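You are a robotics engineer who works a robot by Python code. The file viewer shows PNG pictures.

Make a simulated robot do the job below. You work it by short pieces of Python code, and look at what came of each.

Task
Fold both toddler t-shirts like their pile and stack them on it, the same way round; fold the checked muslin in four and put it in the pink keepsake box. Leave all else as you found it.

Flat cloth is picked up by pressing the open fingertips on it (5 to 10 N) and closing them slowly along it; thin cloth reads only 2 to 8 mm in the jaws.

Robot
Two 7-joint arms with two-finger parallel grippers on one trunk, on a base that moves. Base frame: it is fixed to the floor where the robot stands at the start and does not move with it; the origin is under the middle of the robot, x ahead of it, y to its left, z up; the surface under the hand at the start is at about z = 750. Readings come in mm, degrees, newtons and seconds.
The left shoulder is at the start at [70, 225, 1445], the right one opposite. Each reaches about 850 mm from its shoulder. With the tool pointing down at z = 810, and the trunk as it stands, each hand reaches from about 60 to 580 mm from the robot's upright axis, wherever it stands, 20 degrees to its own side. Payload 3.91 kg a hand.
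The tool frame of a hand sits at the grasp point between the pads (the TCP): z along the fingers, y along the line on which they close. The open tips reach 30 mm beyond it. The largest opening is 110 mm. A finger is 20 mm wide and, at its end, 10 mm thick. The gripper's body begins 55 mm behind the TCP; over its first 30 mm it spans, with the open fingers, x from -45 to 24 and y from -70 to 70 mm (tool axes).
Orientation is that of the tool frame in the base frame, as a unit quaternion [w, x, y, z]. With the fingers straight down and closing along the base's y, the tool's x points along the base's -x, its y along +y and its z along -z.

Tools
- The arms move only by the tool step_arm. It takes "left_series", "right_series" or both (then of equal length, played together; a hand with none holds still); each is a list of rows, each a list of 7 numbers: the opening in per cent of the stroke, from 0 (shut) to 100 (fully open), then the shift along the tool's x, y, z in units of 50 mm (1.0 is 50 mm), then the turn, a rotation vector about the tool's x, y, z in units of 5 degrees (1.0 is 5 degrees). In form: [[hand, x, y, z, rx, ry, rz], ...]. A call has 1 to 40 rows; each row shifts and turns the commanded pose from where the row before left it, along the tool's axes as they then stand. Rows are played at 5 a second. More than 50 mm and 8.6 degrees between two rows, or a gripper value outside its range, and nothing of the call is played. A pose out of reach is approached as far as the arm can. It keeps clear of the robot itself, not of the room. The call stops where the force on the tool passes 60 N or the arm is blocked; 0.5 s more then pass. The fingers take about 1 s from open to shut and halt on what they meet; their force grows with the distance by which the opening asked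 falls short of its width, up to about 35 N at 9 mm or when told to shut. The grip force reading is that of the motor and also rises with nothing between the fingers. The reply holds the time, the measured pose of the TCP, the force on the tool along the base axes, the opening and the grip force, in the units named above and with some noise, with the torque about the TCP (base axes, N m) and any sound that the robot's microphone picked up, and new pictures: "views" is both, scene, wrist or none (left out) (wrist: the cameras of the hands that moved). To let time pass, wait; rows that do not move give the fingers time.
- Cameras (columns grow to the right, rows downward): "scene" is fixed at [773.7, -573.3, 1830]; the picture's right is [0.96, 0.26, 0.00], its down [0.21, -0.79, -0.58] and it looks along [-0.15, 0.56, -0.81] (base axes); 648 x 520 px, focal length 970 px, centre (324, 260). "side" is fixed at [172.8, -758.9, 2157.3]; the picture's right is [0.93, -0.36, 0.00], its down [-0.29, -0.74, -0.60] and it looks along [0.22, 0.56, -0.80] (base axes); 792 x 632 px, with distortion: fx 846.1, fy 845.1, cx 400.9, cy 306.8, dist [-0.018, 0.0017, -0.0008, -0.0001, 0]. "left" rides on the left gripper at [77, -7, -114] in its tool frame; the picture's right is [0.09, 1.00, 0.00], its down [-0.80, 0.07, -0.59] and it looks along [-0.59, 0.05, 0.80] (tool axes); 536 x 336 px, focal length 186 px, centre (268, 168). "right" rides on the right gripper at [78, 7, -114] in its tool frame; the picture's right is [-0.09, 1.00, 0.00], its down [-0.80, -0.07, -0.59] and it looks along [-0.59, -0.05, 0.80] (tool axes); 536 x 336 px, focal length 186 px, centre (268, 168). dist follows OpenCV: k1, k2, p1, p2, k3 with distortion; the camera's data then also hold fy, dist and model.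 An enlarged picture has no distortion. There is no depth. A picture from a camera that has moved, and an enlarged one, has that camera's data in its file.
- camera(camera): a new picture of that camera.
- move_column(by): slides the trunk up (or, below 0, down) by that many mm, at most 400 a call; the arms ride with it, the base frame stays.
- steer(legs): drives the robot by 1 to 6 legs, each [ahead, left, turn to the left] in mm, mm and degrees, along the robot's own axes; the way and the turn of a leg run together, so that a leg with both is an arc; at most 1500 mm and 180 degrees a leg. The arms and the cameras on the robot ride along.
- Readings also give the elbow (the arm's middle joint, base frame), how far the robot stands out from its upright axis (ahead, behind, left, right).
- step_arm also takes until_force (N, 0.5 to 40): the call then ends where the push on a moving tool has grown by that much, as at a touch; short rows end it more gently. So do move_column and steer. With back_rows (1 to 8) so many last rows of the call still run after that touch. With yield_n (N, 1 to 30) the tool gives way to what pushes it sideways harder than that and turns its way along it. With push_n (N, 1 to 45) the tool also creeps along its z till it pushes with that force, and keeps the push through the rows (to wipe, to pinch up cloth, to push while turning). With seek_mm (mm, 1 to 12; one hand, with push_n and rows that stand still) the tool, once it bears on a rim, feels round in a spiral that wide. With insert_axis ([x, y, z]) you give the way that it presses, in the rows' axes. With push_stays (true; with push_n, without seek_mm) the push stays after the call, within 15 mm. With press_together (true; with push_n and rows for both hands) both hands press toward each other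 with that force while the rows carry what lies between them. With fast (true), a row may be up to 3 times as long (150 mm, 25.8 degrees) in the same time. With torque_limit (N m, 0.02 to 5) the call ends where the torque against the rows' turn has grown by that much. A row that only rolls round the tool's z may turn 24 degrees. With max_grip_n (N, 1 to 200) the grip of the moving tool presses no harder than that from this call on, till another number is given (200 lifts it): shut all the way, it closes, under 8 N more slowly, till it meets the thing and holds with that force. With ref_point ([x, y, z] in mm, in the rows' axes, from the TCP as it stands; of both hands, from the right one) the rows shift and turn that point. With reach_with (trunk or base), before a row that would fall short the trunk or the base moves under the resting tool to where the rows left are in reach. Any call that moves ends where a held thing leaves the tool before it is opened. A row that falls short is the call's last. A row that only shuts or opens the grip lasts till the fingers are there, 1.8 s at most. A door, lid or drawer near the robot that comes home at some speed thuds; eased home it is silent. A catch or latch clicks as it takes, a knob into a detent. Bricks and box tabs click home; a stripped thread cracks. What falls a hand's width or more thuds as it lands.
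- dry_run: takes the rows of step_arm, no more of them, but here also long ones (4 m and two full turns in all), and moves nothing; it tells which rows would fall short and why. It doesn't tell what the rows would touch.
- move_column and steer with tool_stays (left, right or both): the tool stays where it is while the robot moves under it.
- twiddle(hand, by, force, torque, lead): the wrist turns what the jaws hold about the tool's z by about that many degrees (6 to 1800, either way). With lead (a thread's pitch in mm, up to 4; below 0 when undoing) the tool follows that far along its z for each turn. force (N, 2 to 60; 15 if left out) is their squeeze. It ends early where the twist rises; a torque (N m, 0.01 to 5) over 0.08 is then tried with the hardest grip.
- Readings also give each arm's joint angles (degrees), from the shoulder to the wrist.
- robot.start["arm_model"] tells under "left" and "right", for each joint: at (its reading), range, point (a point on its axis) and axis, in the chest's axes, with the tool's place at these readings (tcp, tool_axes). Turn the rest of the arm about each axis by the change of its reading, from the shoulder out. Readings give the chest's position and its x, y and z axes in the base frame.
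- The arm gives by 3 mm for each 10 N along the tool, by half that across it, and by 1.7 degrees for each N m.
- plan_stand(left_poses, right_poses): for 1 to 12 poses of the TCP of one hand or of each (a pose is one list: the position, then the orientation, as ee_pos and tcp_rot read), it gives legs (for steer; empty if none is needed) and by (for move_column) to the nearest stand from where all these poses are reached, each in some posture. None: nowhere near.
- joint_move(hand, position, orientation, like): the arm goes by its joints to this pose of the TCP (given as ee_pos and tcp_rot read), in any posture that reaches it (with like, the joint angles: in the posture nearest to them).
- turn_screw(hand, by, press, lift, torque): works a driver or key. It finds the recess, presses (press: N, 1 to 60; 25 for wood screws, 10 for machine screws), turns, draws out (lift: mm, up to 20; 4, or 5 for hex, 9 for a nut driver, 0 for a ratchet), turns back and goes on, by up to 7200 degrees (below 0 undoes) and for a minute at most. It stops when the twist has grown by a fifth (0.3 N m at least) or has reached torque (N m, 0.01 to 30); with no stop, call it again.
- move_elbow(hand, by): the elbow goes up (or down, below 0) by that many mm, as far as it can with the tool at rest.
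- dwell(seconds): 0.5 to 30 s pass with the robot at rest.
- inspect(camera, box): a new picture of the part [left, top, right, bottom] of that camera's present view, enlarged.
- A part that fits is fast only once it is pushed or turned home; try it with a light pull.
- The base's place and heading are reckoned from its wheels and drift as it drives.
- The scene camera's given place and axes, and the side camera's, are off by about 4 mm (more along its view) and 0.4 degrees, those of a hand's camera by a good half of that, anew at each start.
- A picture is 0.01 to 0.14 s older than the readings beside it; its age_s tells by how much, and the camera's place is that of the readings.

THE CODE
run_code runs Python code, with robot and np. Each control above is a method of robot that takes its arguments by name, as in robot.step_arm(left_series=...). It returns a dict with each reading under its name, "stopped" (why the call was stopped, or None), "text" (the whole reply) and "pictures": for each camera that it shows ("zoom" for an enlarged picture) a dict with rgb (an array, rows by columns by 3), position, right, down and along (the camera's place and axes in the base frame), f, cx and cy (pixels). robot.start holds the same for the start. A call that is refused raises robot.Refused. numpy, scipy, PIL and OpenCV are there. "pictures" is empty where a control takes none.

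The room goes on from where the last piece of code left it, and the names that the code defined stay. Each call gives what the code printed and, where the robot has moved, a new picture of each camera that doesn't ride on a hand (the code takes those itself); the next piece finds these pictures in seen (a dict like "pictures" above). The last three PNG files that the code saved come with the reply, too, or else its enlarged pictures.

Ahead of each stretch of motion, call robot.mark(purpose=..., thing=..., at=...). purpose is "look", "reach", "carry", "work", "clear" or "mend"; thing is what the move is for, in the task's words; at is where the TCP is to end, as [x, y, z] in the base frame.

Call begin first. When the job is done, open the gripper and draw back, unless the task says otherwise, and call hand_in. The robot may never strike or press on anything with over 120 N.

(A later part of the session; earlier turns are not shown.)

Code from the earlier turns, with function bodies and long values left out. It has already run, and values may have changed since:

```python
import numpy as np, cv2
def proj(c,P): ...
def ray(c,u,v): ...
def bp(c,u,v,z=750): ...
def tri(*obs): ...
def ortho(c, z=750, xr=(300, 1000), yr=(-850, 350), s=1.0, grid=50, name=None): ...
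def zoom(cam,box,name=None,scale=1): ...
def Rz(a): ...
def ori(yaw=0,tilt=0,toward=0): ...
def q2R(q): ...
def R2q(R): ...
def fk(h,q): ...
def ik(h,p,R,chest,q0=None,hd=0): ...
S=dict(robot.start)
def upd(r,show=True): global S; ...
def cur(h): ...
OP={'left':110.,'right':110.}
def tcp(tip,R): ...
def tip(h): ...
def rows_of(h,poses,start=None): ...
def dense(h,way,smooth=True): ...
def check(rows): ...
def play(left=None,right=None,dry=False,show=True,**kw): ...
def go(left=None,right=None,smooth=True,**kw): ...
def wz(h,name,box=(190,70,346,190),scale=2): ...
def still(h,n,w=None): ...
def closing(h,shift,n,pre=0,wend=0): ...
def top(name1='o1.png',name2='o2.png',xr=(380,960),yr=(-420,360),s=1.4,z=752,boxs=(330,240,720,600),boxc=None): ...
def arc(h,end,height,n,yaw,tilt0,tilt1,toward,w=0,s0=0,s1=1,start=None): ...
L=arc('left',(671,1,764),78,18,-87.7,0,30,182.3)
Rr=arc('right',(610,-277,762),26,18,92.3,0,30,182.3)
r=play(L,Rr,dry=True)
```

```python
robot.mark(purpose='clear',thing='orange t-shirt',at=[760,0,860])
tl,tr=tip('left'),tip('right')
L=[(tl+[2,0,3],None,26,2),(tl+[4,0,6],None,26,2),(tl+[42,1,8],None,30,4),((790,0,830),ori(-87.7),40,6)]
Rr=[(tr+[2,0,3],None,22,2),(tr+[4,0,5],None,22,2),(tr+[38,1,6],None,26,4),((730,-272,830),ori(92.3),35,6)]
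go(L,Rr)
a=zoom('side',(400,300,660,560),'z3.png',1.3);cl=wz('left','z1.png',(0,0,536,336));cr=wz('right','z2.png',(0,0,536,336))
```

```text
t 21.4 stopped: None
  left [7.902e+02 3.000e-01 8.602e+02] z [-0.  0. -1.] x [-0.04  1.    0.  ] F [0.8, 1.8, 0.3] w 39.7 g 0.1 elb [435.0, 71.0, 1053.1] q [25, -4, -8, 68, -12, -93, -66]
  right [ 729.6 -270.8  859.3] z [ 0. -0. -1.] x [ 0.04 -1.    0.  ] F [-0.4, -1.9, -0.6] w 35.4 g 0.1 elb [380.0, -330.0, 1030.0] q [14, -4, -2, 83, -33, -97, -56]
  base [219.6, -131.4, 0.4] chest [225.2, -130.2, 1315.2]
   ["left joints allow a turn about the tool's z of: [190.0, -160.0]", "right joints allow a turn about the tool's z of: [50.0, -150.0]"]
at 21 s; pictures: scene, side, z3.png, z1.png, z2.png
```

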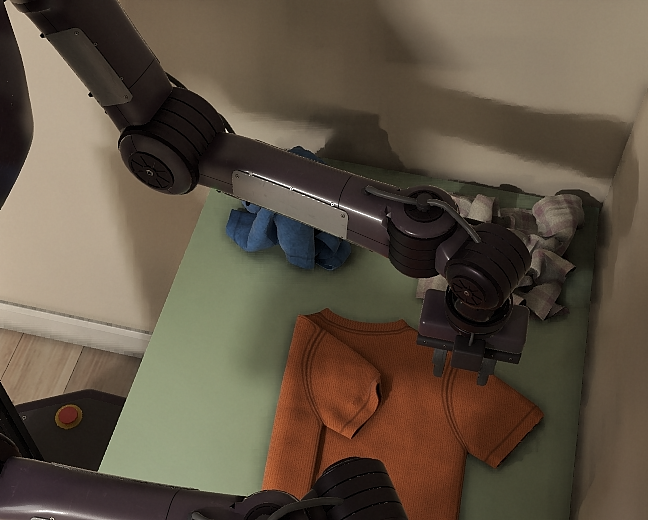

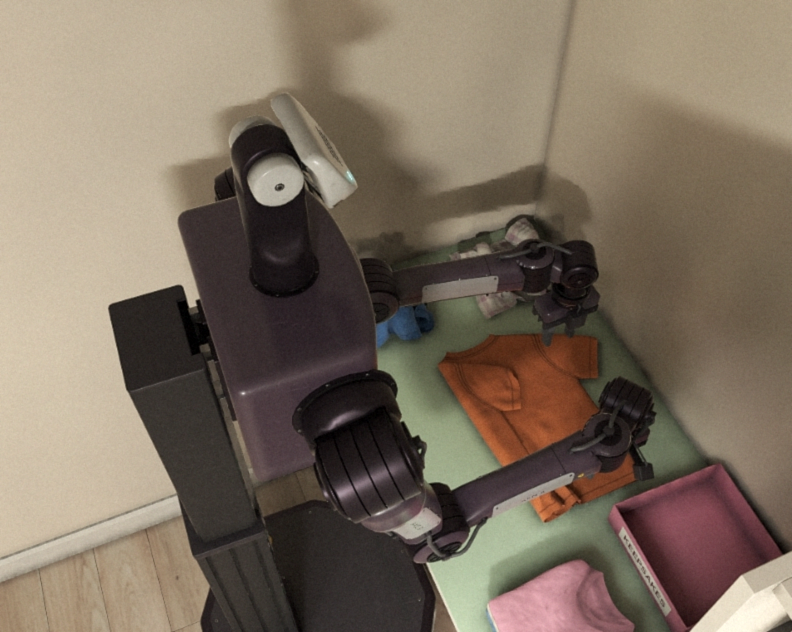

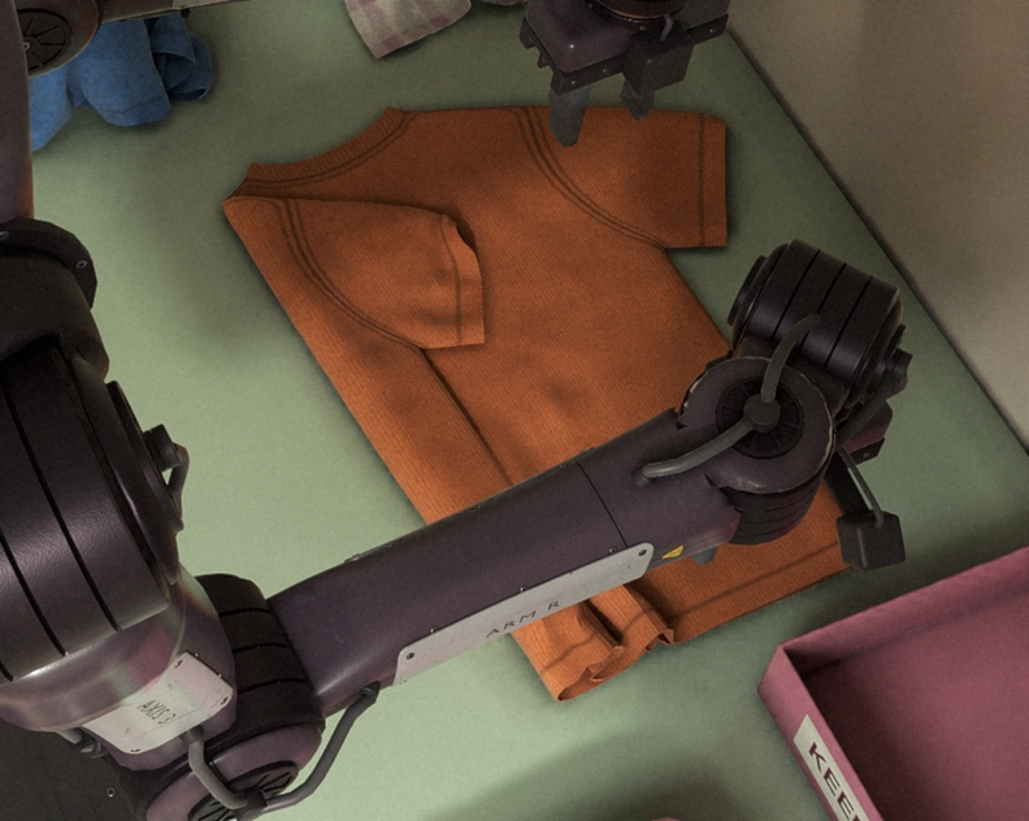

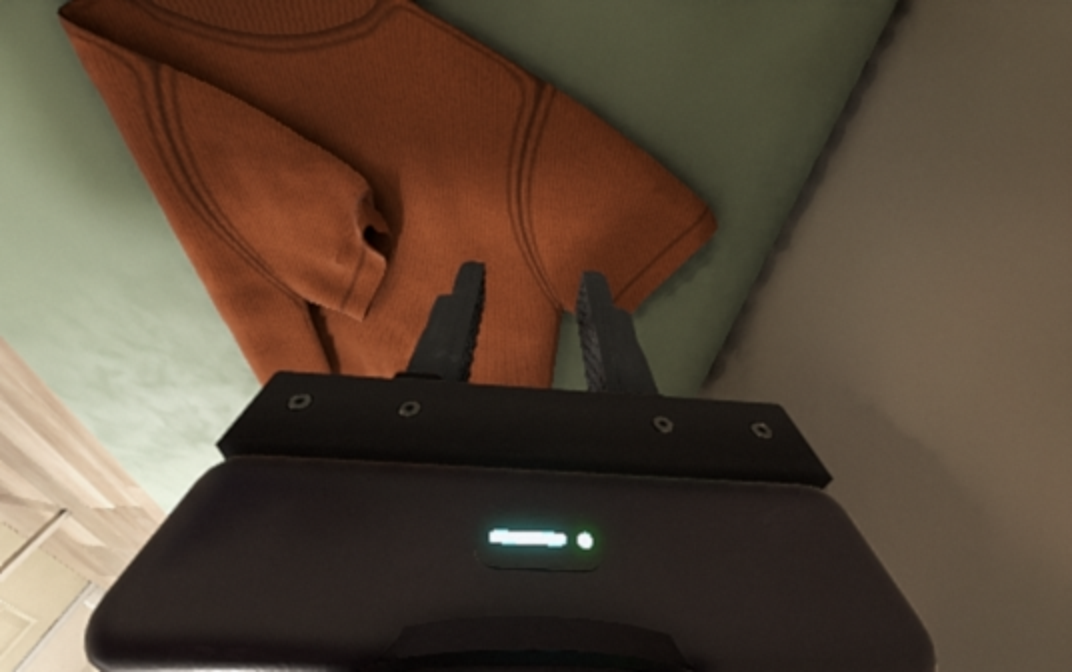

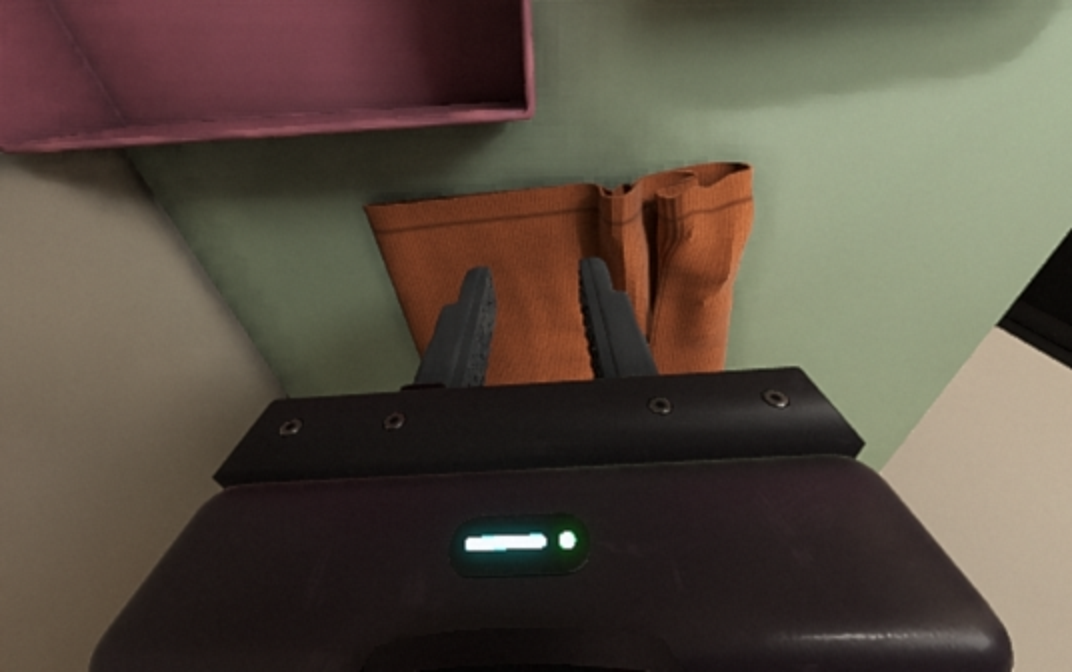

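```python
np.set_printoptions(suppress=True,precision=1)
cr=zoom('right',(260,60,400,150),'z2.png',2);cl2=zoom('left',(130,70,250,170),'z1.png',2)
a=zoom('side',(400,300,660,560));ortho(a,753,(520,920),(-340,140),2.2,name='o1.png')
```

```text
at 21 s; pictures: z2.png, z1.png, o1.png
```

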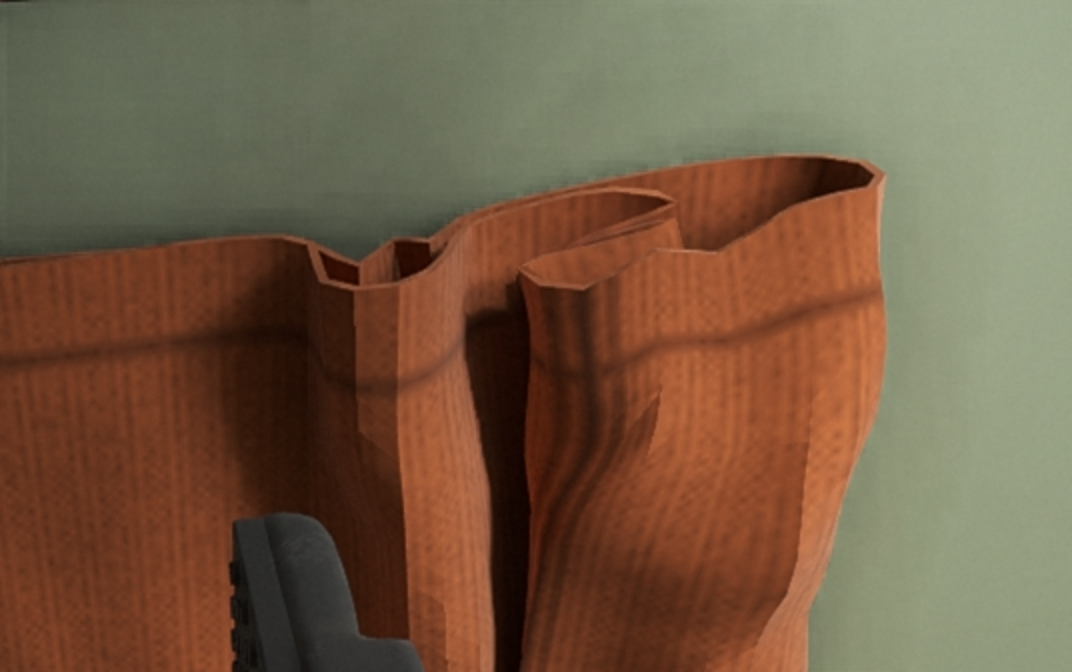

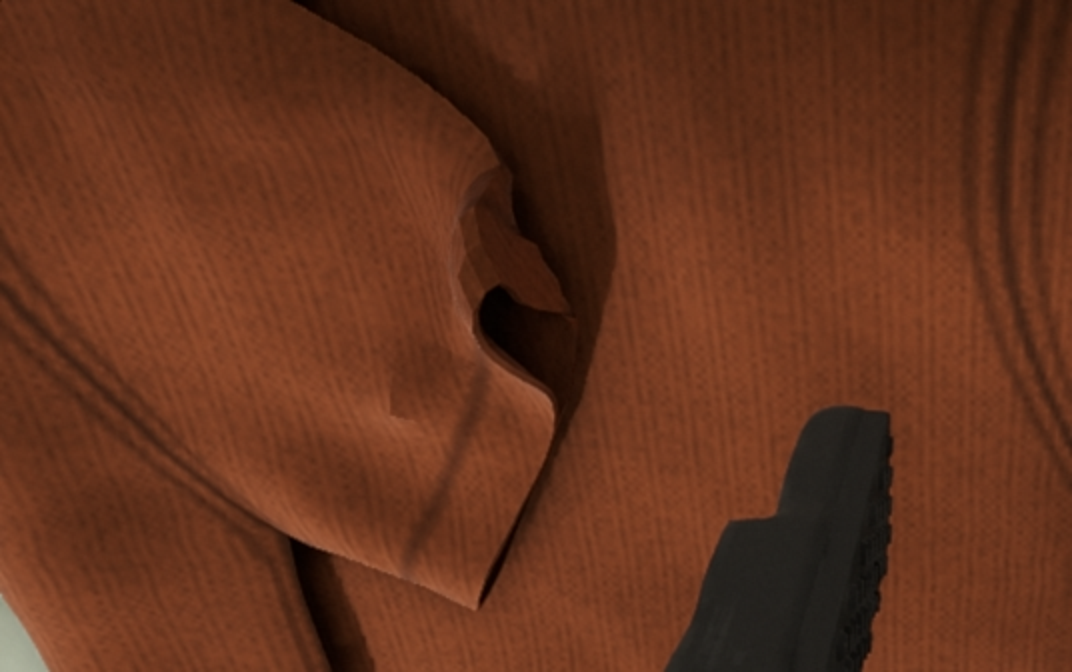

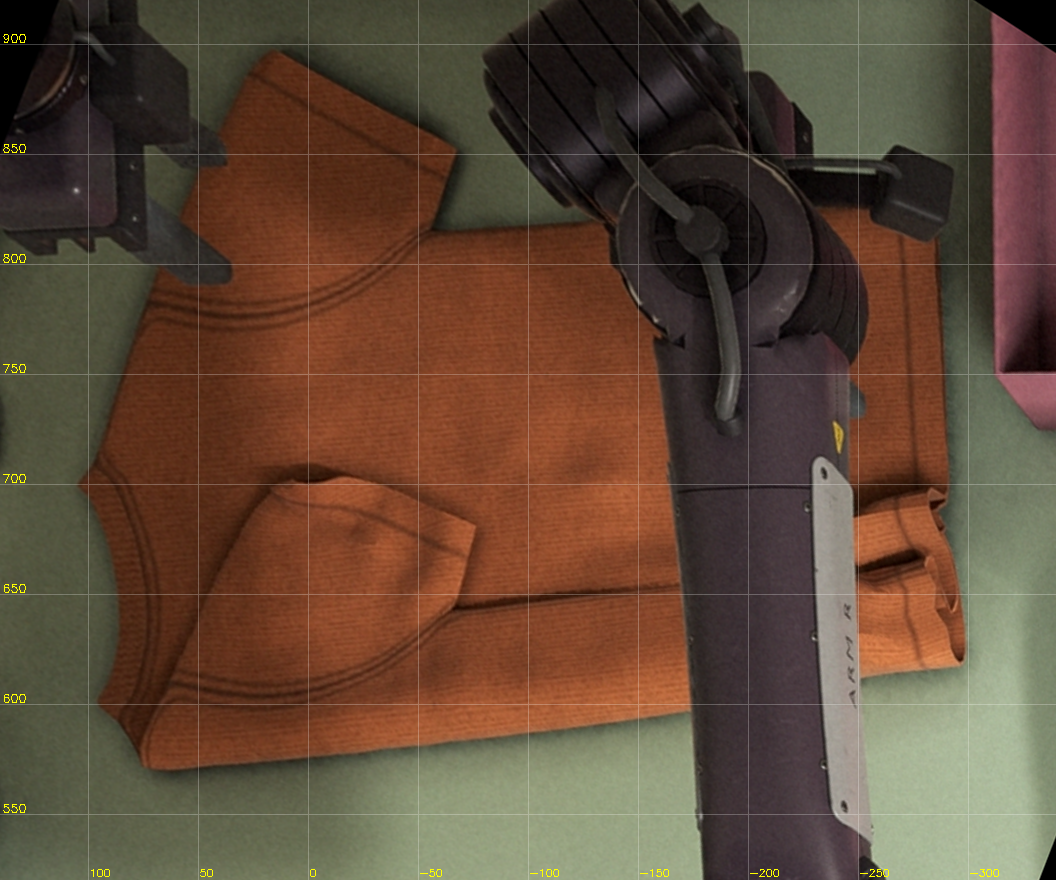

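```python
for n,uv,z in [('ridge far foot',(300,240),753),('ridge near foot',(455,222),753),('fold',(882,178),757),('flap edge',(522,270),765),('inner fold',(678,205),757)]:
    print(n,bp(cr,uv[0]/2,uv[1]/2,z))
c=robot.camera(camera='right')['pictures']['right'];ortho(c,752,(540,900),(-380,-150),3,name='o2.png')
c=robot.camera(camera='left')['pictures']['left'];print(bp(c,717/2,226/2,753),bp(c,62/2,10/2,755))
```

```text
ridge far foot [ 693.2 -291.5  753. ]
ridge near foot [ 669.9 -292.9  753. ]
fold [ 609.5 -297.   757. ]
flap edge [ 662.4 -288.8  765. ]
inner fold [ 638.4 -294.7  757. ]
[897.9  12.7 753. ] [566.4  69.2 755. ]
at 21 s; pictures: o2.png
```

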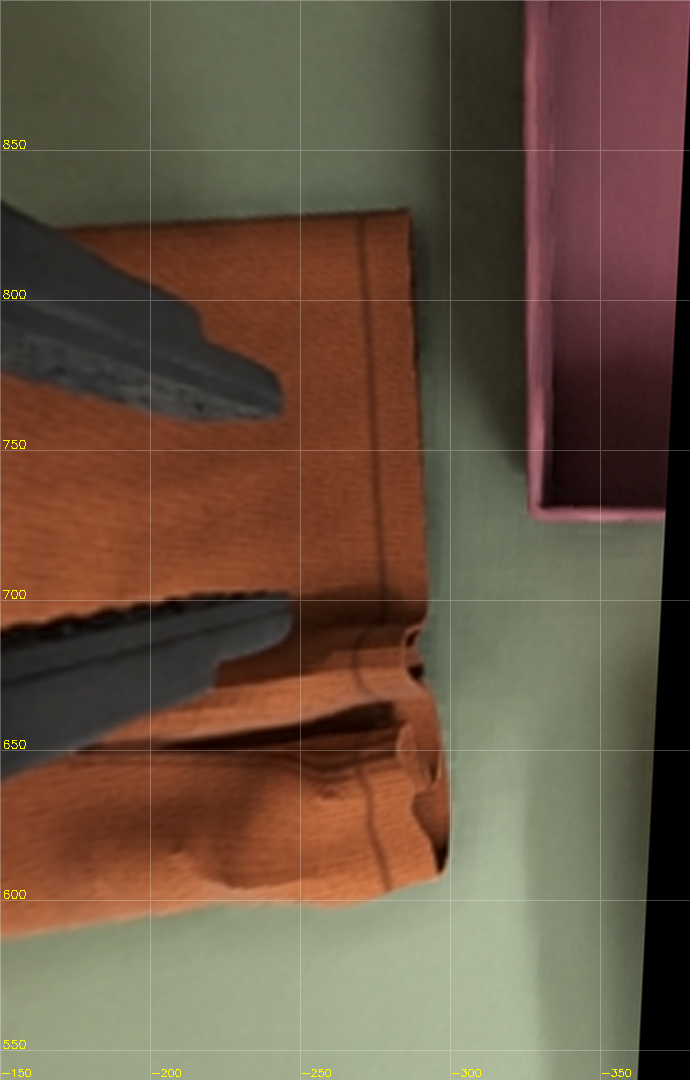

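```python
print([bp(c,u/2,v/2,750) for u,v in [(897,5),(800,205),(706,382)]])
p,R=cur('left')
for u,v in [(218,445),(830,480),(278,373),(780,404),(88,640),(935,660)]:
    d=R.T@ray(c,u/2,v/2);o=R.T@(c['position']-p)
    print((u,v),o+d*(-55-o[2])/d[2],o+d*(24-o[0])/d[0])
```

```text
[array([938. , 119.4, 750. ]), array([943. ,  30.3, 750. ]), array([ 944.5, -113.9,  750. ])]
(218, 445) [ -6.9 -80.6 -55. ] [ 24.  -53.9 -76.5]
(830, 480) [ -7.2  81.  -55. ] [ 24.   48.4 -76.6]
(278, 373) [ 19.7 -57.7 -55. ] [ 24.  -53.9 -59.4]
(780, 404) [ 20.3  53.  -55. ] [ 24.   49.1 -58.8]
(88, 640) [-174.8 -210.7  -55. ] [  24.   -50.8 -101.3]
(935, 660) [-165.6  233.6  -55. ] [  24.    45.6 -100.8]
at 21 s; pictures: none, as the robot has not moved
```

```python
robot.mark(purpose='reach',thing='orange t-shirt',at=[870,9,805])
upd(robot.move_column(by=-90,tool_stays='both'),False)
robot.mark(purpose='mend',thing='orange t-shirt',at=[677,-277,784])
RL=ori(-87);Rm=ori(93,2,183)
L=[((845,6,812),RL,40,4),((870,9,775),RL,40,4)]
Rr=[((677,-277,790),Rm,52,5),((677,-277,760),Rm,52,3)]
r=go(L,Rr,dry=True)
if 'every row' in r['text']:
    go(L,Rr)
    cl=wz('left','z1.png',(150,50,386,200));cr=wz('right','z2.png',(150,50,386,200))
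```

```text
{'left_series': (np.float64(14.3), np.float64(0.2), 8), 'right_series': (np.float64(13.2), np.float64(0.4), 8)}
every row is in reach
t 25.4 stopped: None
  left [869.5   9.1 804.6] z [ 0. -0. -1.] x [-0.1  1.  -0. ] F [1.9, -0.5, -1.0] w 39.7 g 0.1 elb [515.0, 67.0, 1062.0] q [45, -5, -6, 38, -7, -82, -72]
  right [ 677.1 -277.2  789.6] z [-0. -0. -1.] x [ 0.1 -1.   0. ] F [0.5, -0.1, 1.9] w 52.2 g 0.1 elb [332.0, -329.0, 962.0] q [4, -5, -2, 92, -31, -99, -59]
  base [219.6, -131.3, 0.4] chest [225.4, -130.1, 1258.3]
   ["left joints allow a turn about the tool's z of: [140.0, -290.0]", "right joints allow a turn about the tool's z of: [40.0, -70.0]"]
at 25 s; pictures: scene, side, z1.png, z2.png
```

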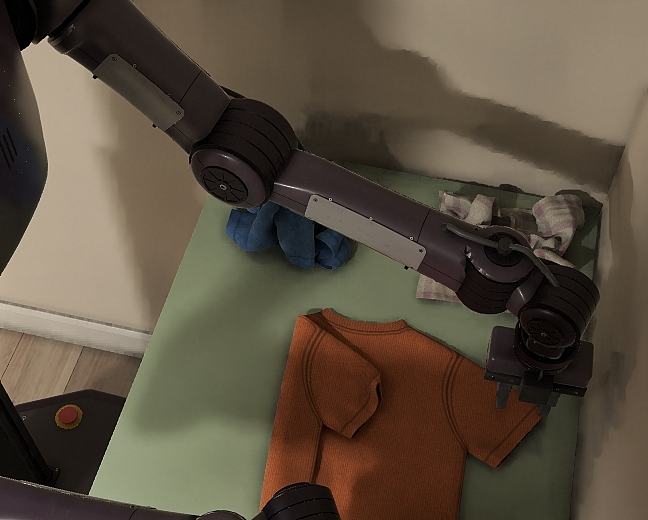

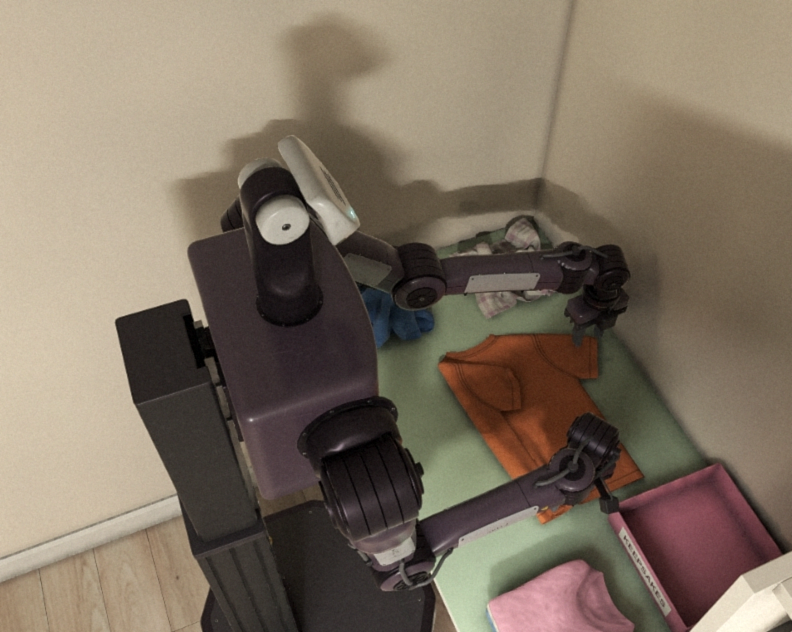

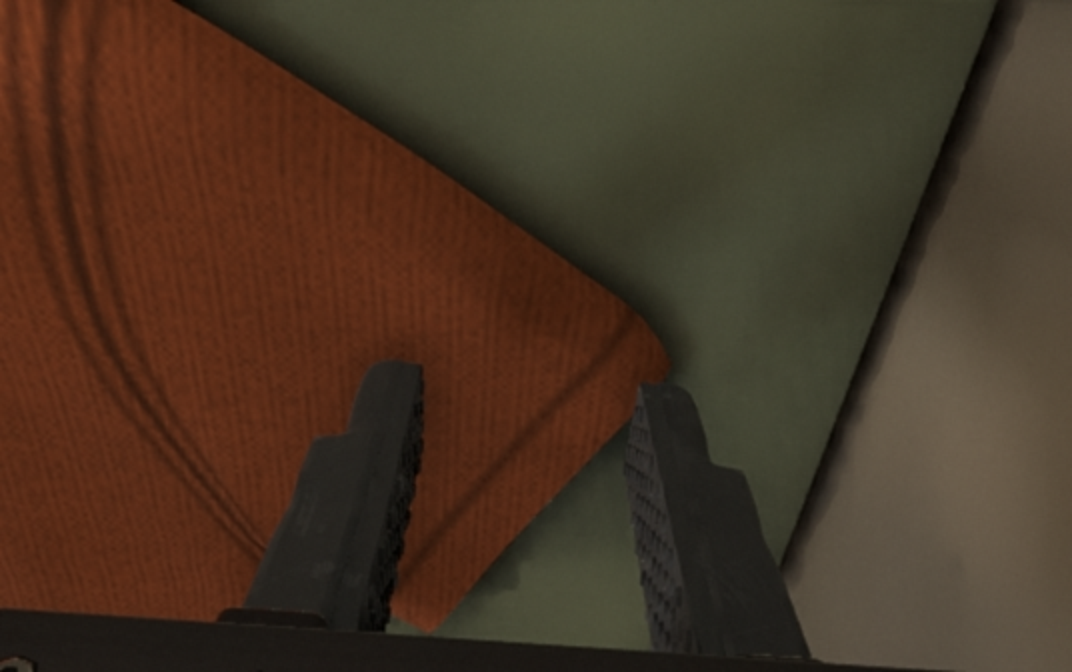

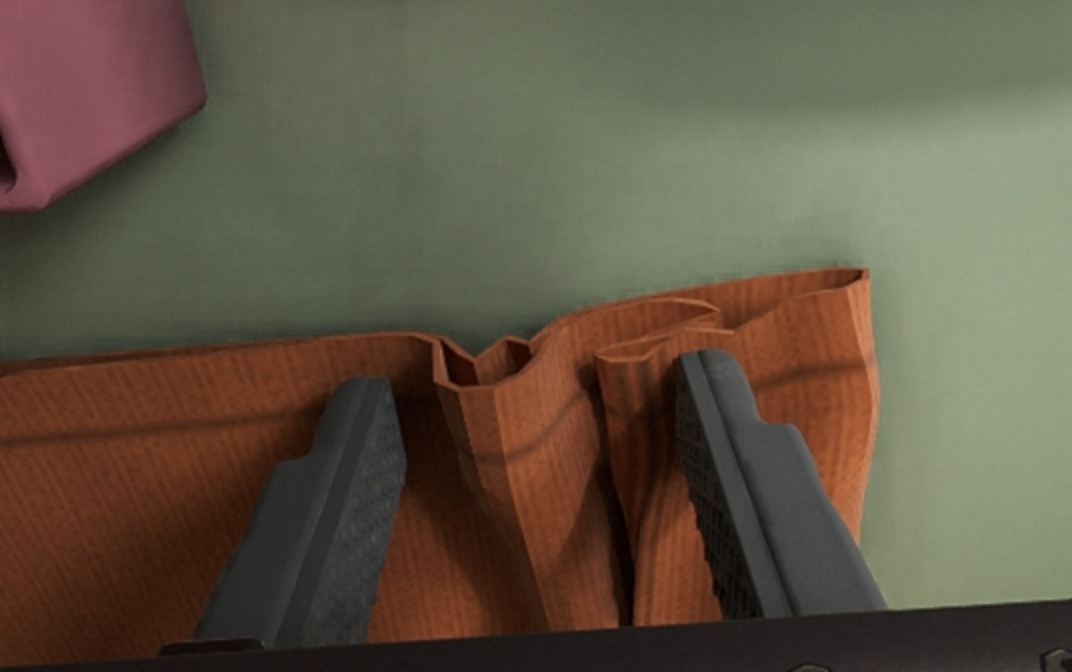

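```python
np.set_printoptions(suppress=True,precision=2)
play(None,closing('right',(-11,-0.5,0),5,pre=5,wend=74),push_n=5)
cr=wz('right','z2.png',(150,50,386,200))
```

```text
t 28.4 stopped: None
  left [869.6   9.4 804.6] z [ 0. -0. -1.] x [-0.06  1.   -0.  ] F [1.8, -0.7, -1.1] w 39.7 g 0.1 elb [516.0, 67.0, 1062.0] q [45, -5, -6, 38, -7, -82, -72]
  right [ 666.8 -277.3  784.3] z [-0.04 -0.   -1.  ] x [ 0.05 -1.    0.  ] F [3.9, 0.1, 4.9] w 73.9 g 0.0 elb [323.0, -331.0, 961.0] q [2, -4, -2, 93, -32, -98, -59]
  base [219.6, -131.3, 0.4] chest [225.2, -129.8, 1258.4]
   ["right joints allow a turn about the tool's z of: [50.0, -80.0]"]
at 29 s; pictures: scene, side, z2.png
```

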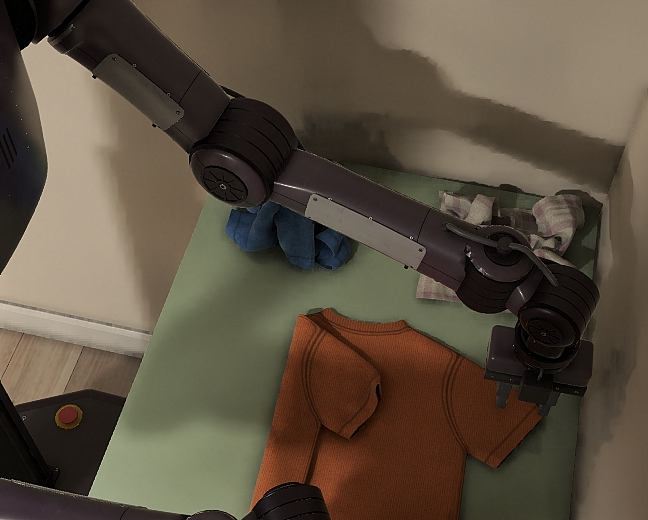

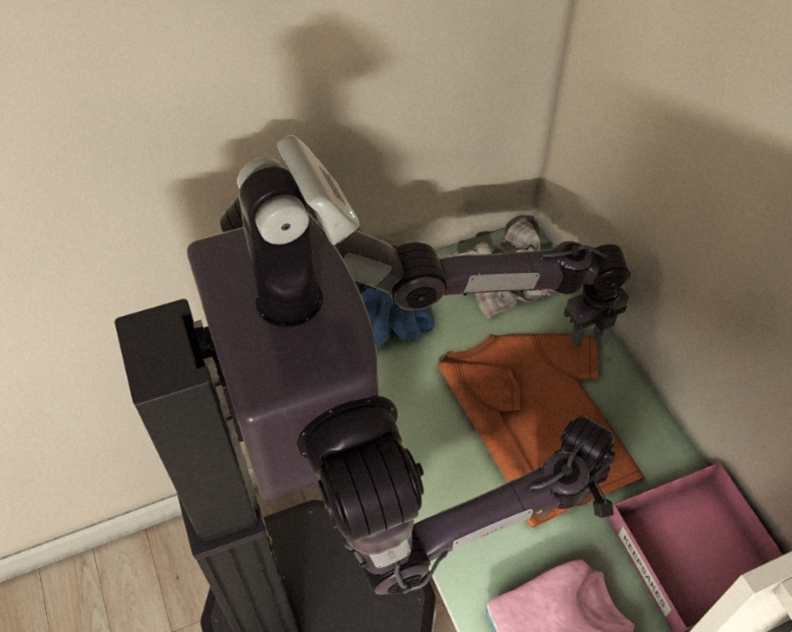

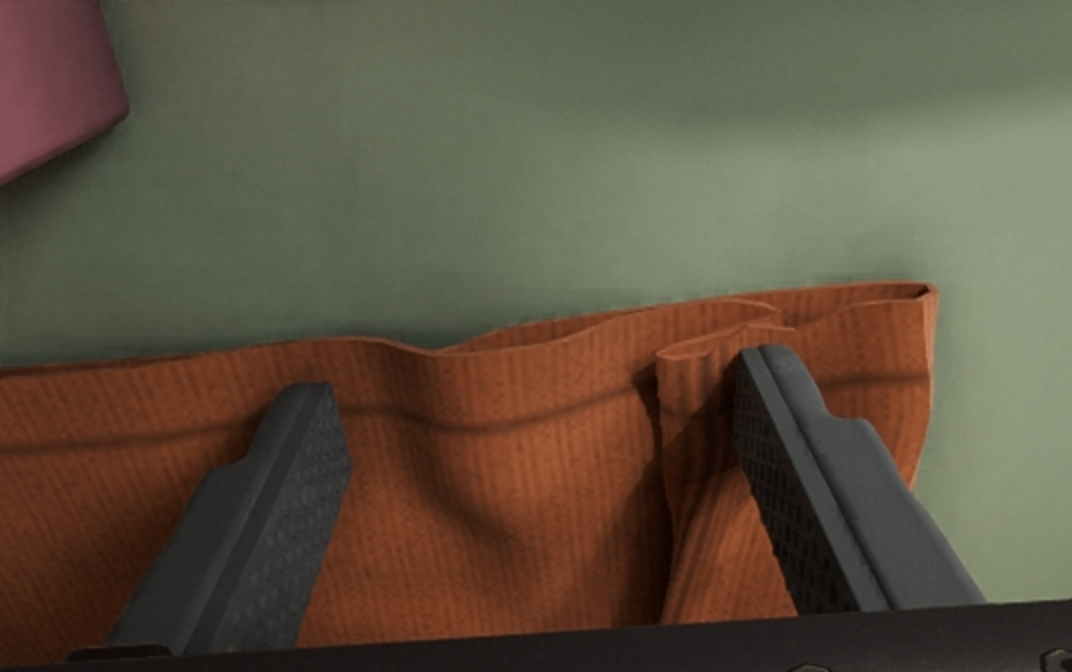

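```python
robot.mark(purpose='reach',thing='orange t-shirt',at=[817,-270,805])
RR=ori(93)
t=tip('right')
go(None,[(t+[0,0,30],None,70,2),((790,-272,790),RR,36,5),((817,-270,775),RR,32,2)])
cl=wz('left','z1.png',(150,50,386,200));cr=wz('right','z2.png',(150,50,386,200))
a=zoom('side',(400,300,660,560));ortho(a,753,(520,920),(-340,140),2.2,name='o1.png')
```

```text
t 30.8 stopped: None
  left [870.    9.2 804.3] z [ 0. -0. -1.] x [-0.06  1.   -0.  ] F [1.2, 1.2, -1.3] w 39.7 g 0.0 elb [515.0, 67.0, 1061.0] q [45, -5, -6, 38, -7, -83, -72]
  right [ 815.9 -270.1  802.8] z [ 0.  0. -1.] x [ 0.05 -1.    0.  ] F [0.1, -1.6, 1.8] w 32.2 g 0.1 elb [463.0, -338.0, 1013.0] q [31, -3, -5, 59, -26, -90, -61]
  base [219.6, -131.3, 0.4] chest [226.7, -130.1, 1258.3]
   ["right joints allow a turn about the tool's z of: [190.0, -230.0]"]
at 31 s; pictures: scene, side, z1.png, z2.png, o1.png
```

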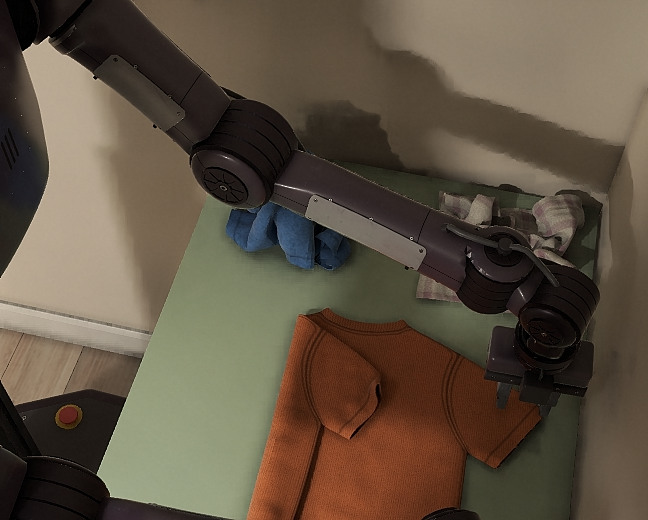

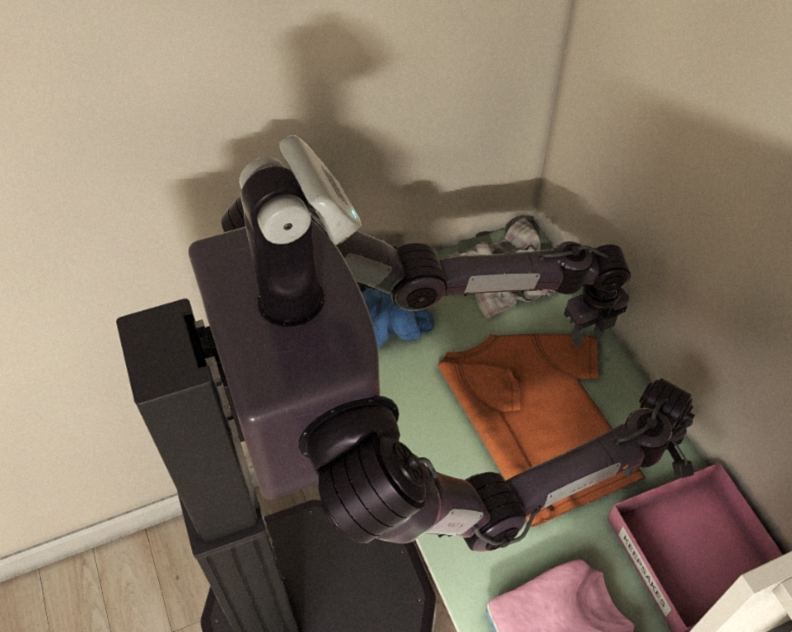

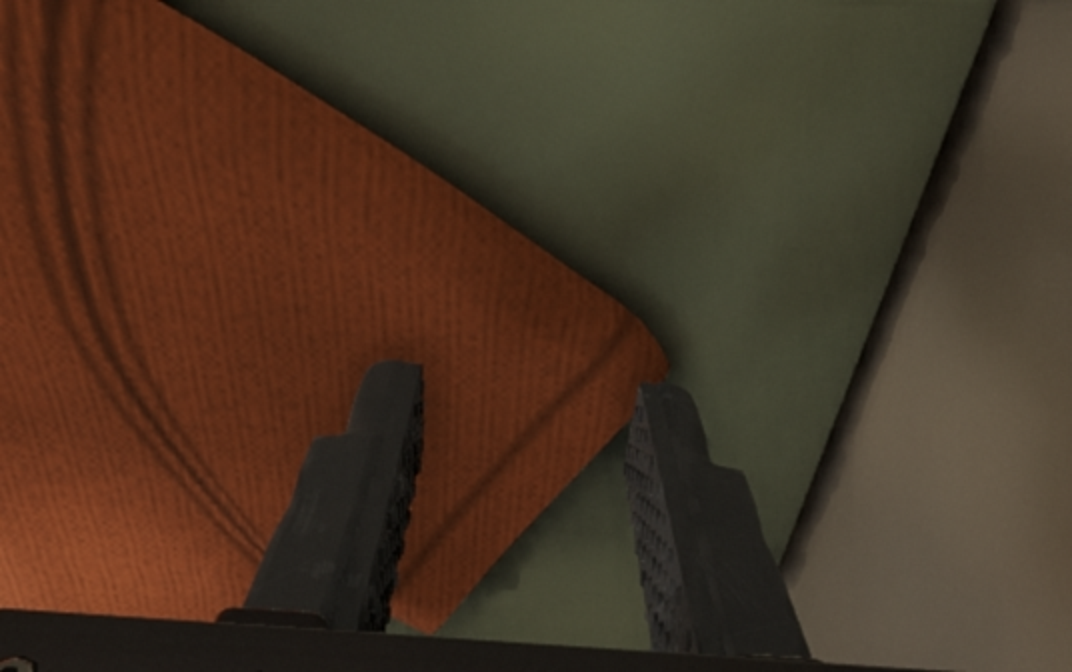

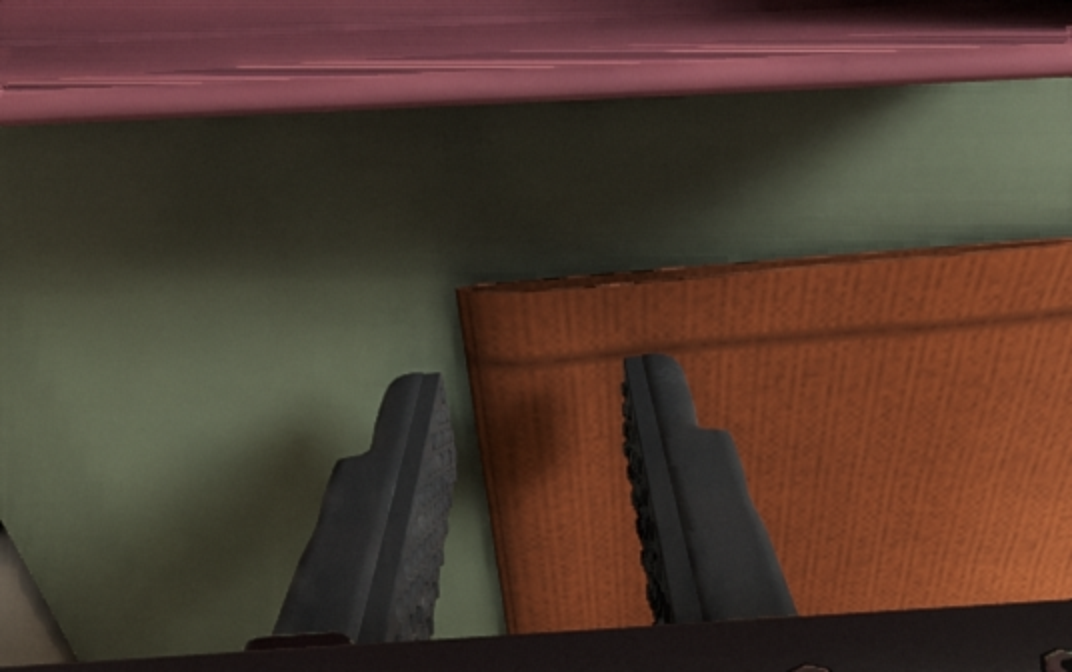

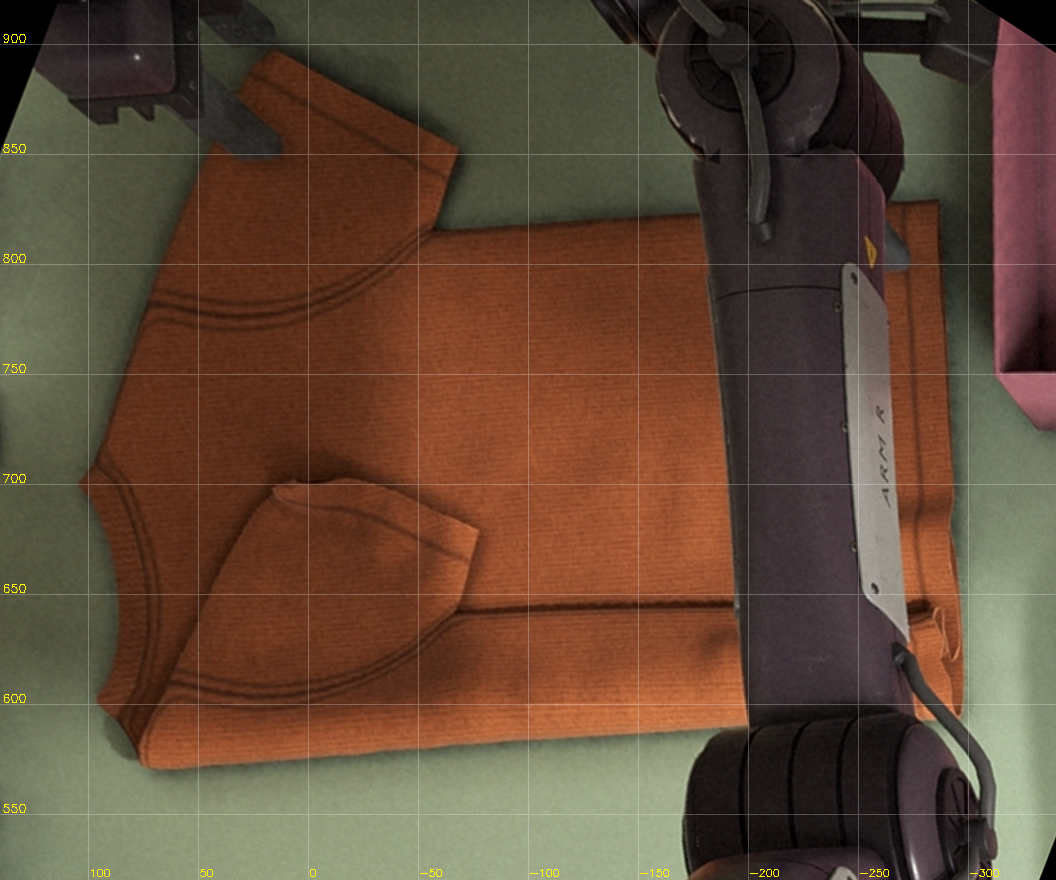

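```python
print(bp(cr,457/2,290/2,752),bp(cr,506/2,630/2,752),bp(cl,668/2,365/2,753))
e=bp(cr,457/2,290/2,752)
def closing(h,shift,n,pre=0,wend=0,post=2):
    p,R=cur(h);w0=OP[h];out=[(p,R,w0)]*pre;shift=np.array(shift,float)
    for i in range(1,n+1): out.append((p+shift*i/n,R,w0+(wend-w0)*i/n))
    return out+[out[-1]]*post
go([((871,9,756),RL,40,3)],[((e[0]-1-12.5,e[1]+16,756),RR,32,3)],show=False)
play(closing('left',(-17,-1,0),8,pre=4),closing('right',(-14,-1,0),8,pre=4),push_n=7)
cl=wz('left','z1.png',(190,80,346,180));cr=wz('right','z2.png',(190,80,346,180))
a=zoom('side',(400,300,660,560));ortho(a,753,(520,920),(-340,140),2.2,name='o1.png')
```

```text
[ 830.79 -287.26  752.  ] [ 825.97 -192.39  752.  ] [897.4   12.93 753.  ]
t 35.5 stopped: None
  left [854.7   7.4 781.9] z [ 0. -0. -1.] x [-0.05  1.   -0.  ] F [3.8, 0.4, 7.1] w 5.8 g 3.6 elb [503.0, 68.0, 1048.0] q [42, -5, -7, 40, -8, -81, -71]
  right [ 803.8 -271.2  781.8] z [ 0.01 -0.   -1.  ] x [ 0.05 -1.    0.  ] F [4.1, -0.6, 6.8] w 3.5 g 34.5 elb [453.0, -343.0, 1006.0] q [29, -2, -6, 59, -26, -87, -60]
  base [219.6, -131.4, 0.4] chest [224.9, -130.2, 1258.4]
   ["left joints allow a turn about the tool's z of: [140.0, -300.0]", "right joints allow a turn about the tool's z of: [160.0, -230.0]"]
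at 36 s; pictures: scene, side, z1.png, z2.png, o1.png
```

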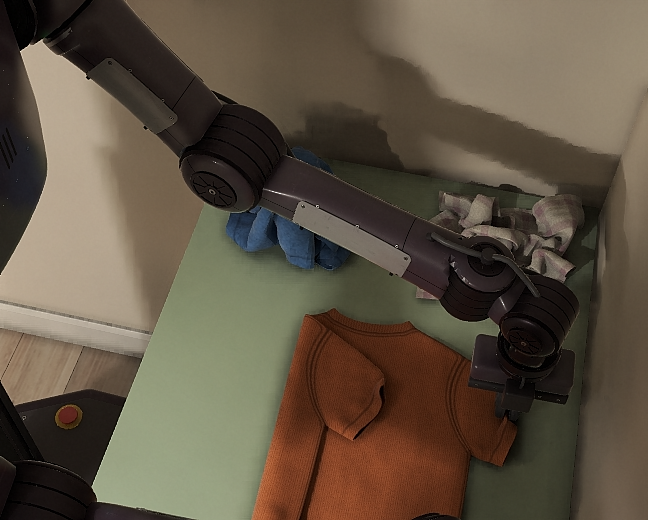

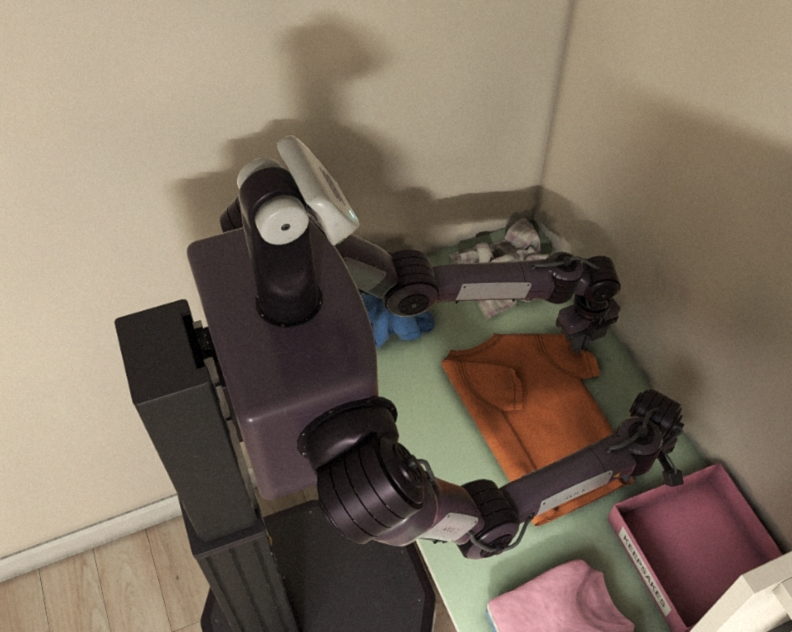

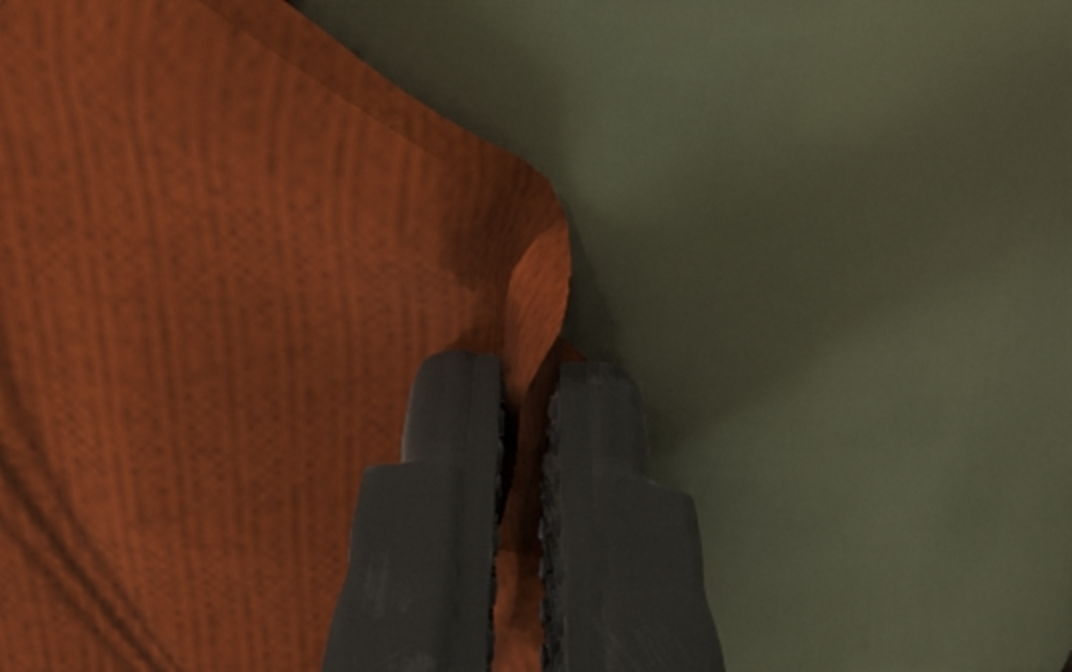

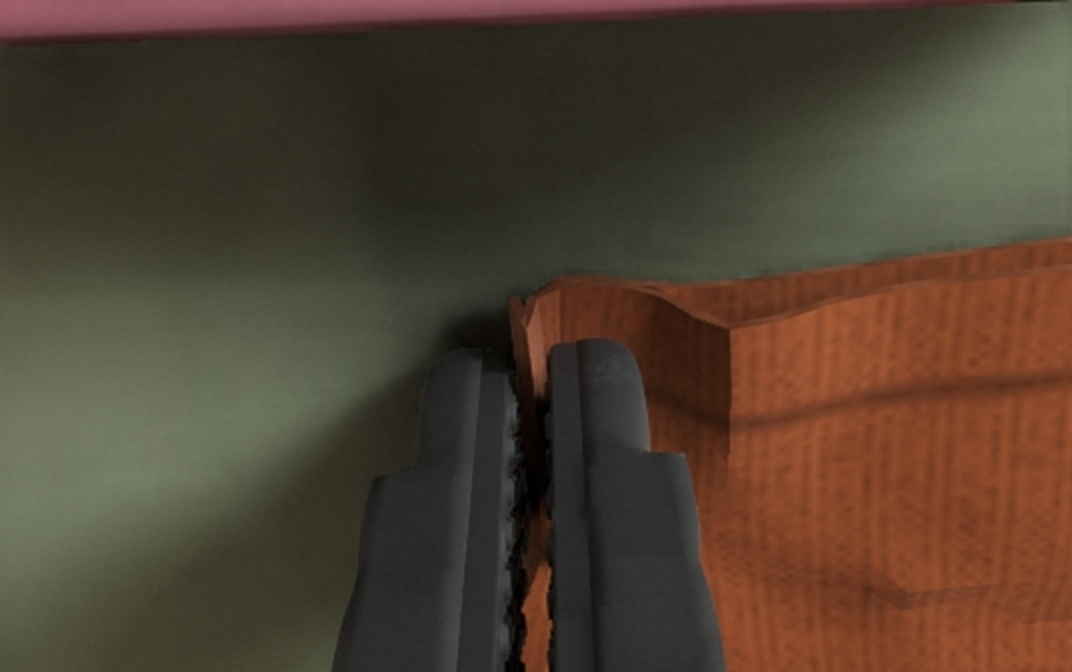

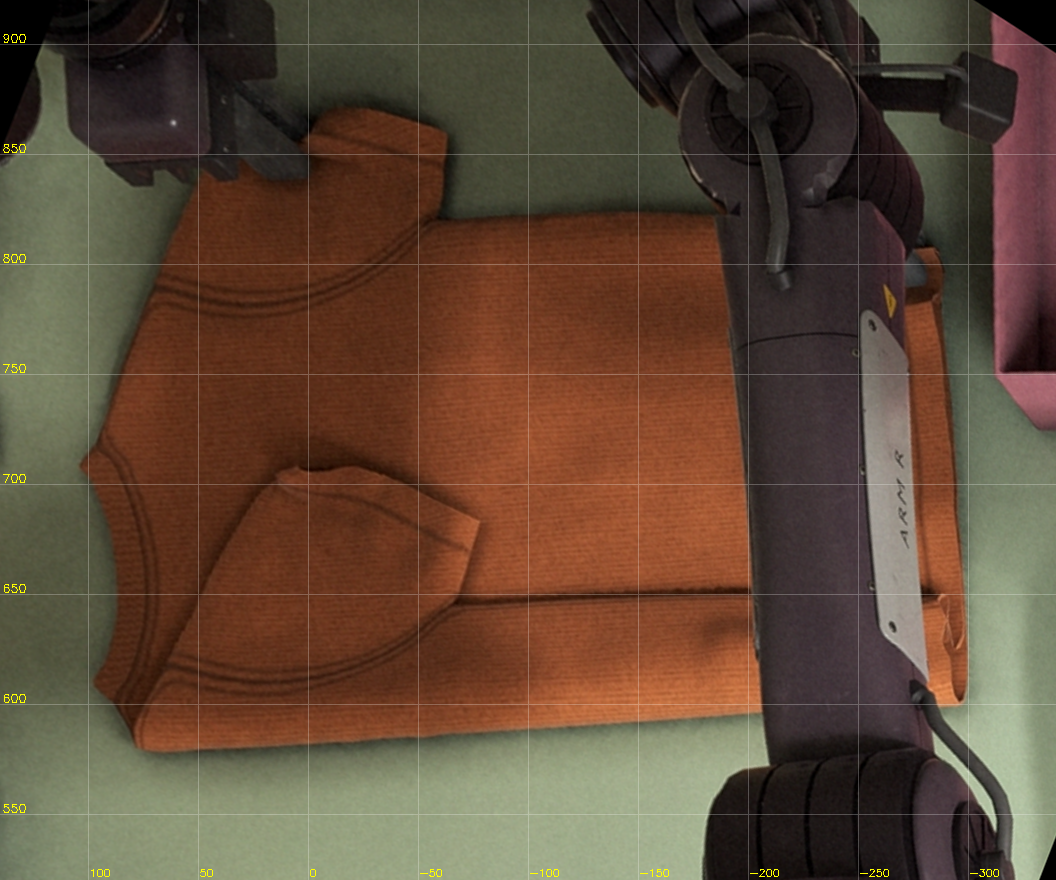

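```python
L=arc('left',(649,-5,776),78,18,-86.7,0,35,3.3);Rr=arc('right',(728,-275,769),30,18,93.3,0,35,3.3)
r=play(L,Rr,dry=True)
if 'every row' in r['text']:
    robot.mark(purpose='work',thing='orange t-shirt',at=L[-1][0].tolist())
    play(L,Rr)
    print(tip('left'),tip('right'))
    cl=wz('left','z1.png',(90,0,446,220));cr=wz('right','z2.png',(130,20,406,200))
    a=zoom('side',(400,300,660,560));ortho(a,753,(520,920),(-340,140),2.2,name='o1.png')
```

```text
{'left_series': (np.float64(19.1), np.float64(1.9), 18), 'right_series': (np.float64(7.8), np.float64(1.9), 18)}
every row is in reach
t 40.2 stopped: None
  left [630.8  -4.7 797.4] z [ 0.57  0.04 -0.82] x [-0.06  1.    0.01] F [1.7, -0.5, -0.5] w 3.8 g 35.1 elb [322.0, 276.0, 1021.0] q [5, 40, -60, 113, 22, -66, -40]
  right [ 708.8 -276.1  790.3] z [ 0.57  0.03 -0.82] x [ 0.05 -1.   -0.  ] F [-1.4, -2.3, 2.4] w 3.5 g 35.0 elb [303.0, -485.0, 988.0] q [-1, 28, -33, 103, -3, -58, -48]
  base [219.6, -131.3, 0.4] chest [223.4, -130.0, 1258.4]
   ["left joints allow a turn about the tool's z of: [260.0, -150.0]", "right joints allow a turn about the tool's z of: [100.0, -230.0]"]
[647.75  -3.56 772.68] [ 725.79 -275.1   765.6 ]
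at 40 s; pictures: scene, side, z1.png, z2.png, o1.png
```

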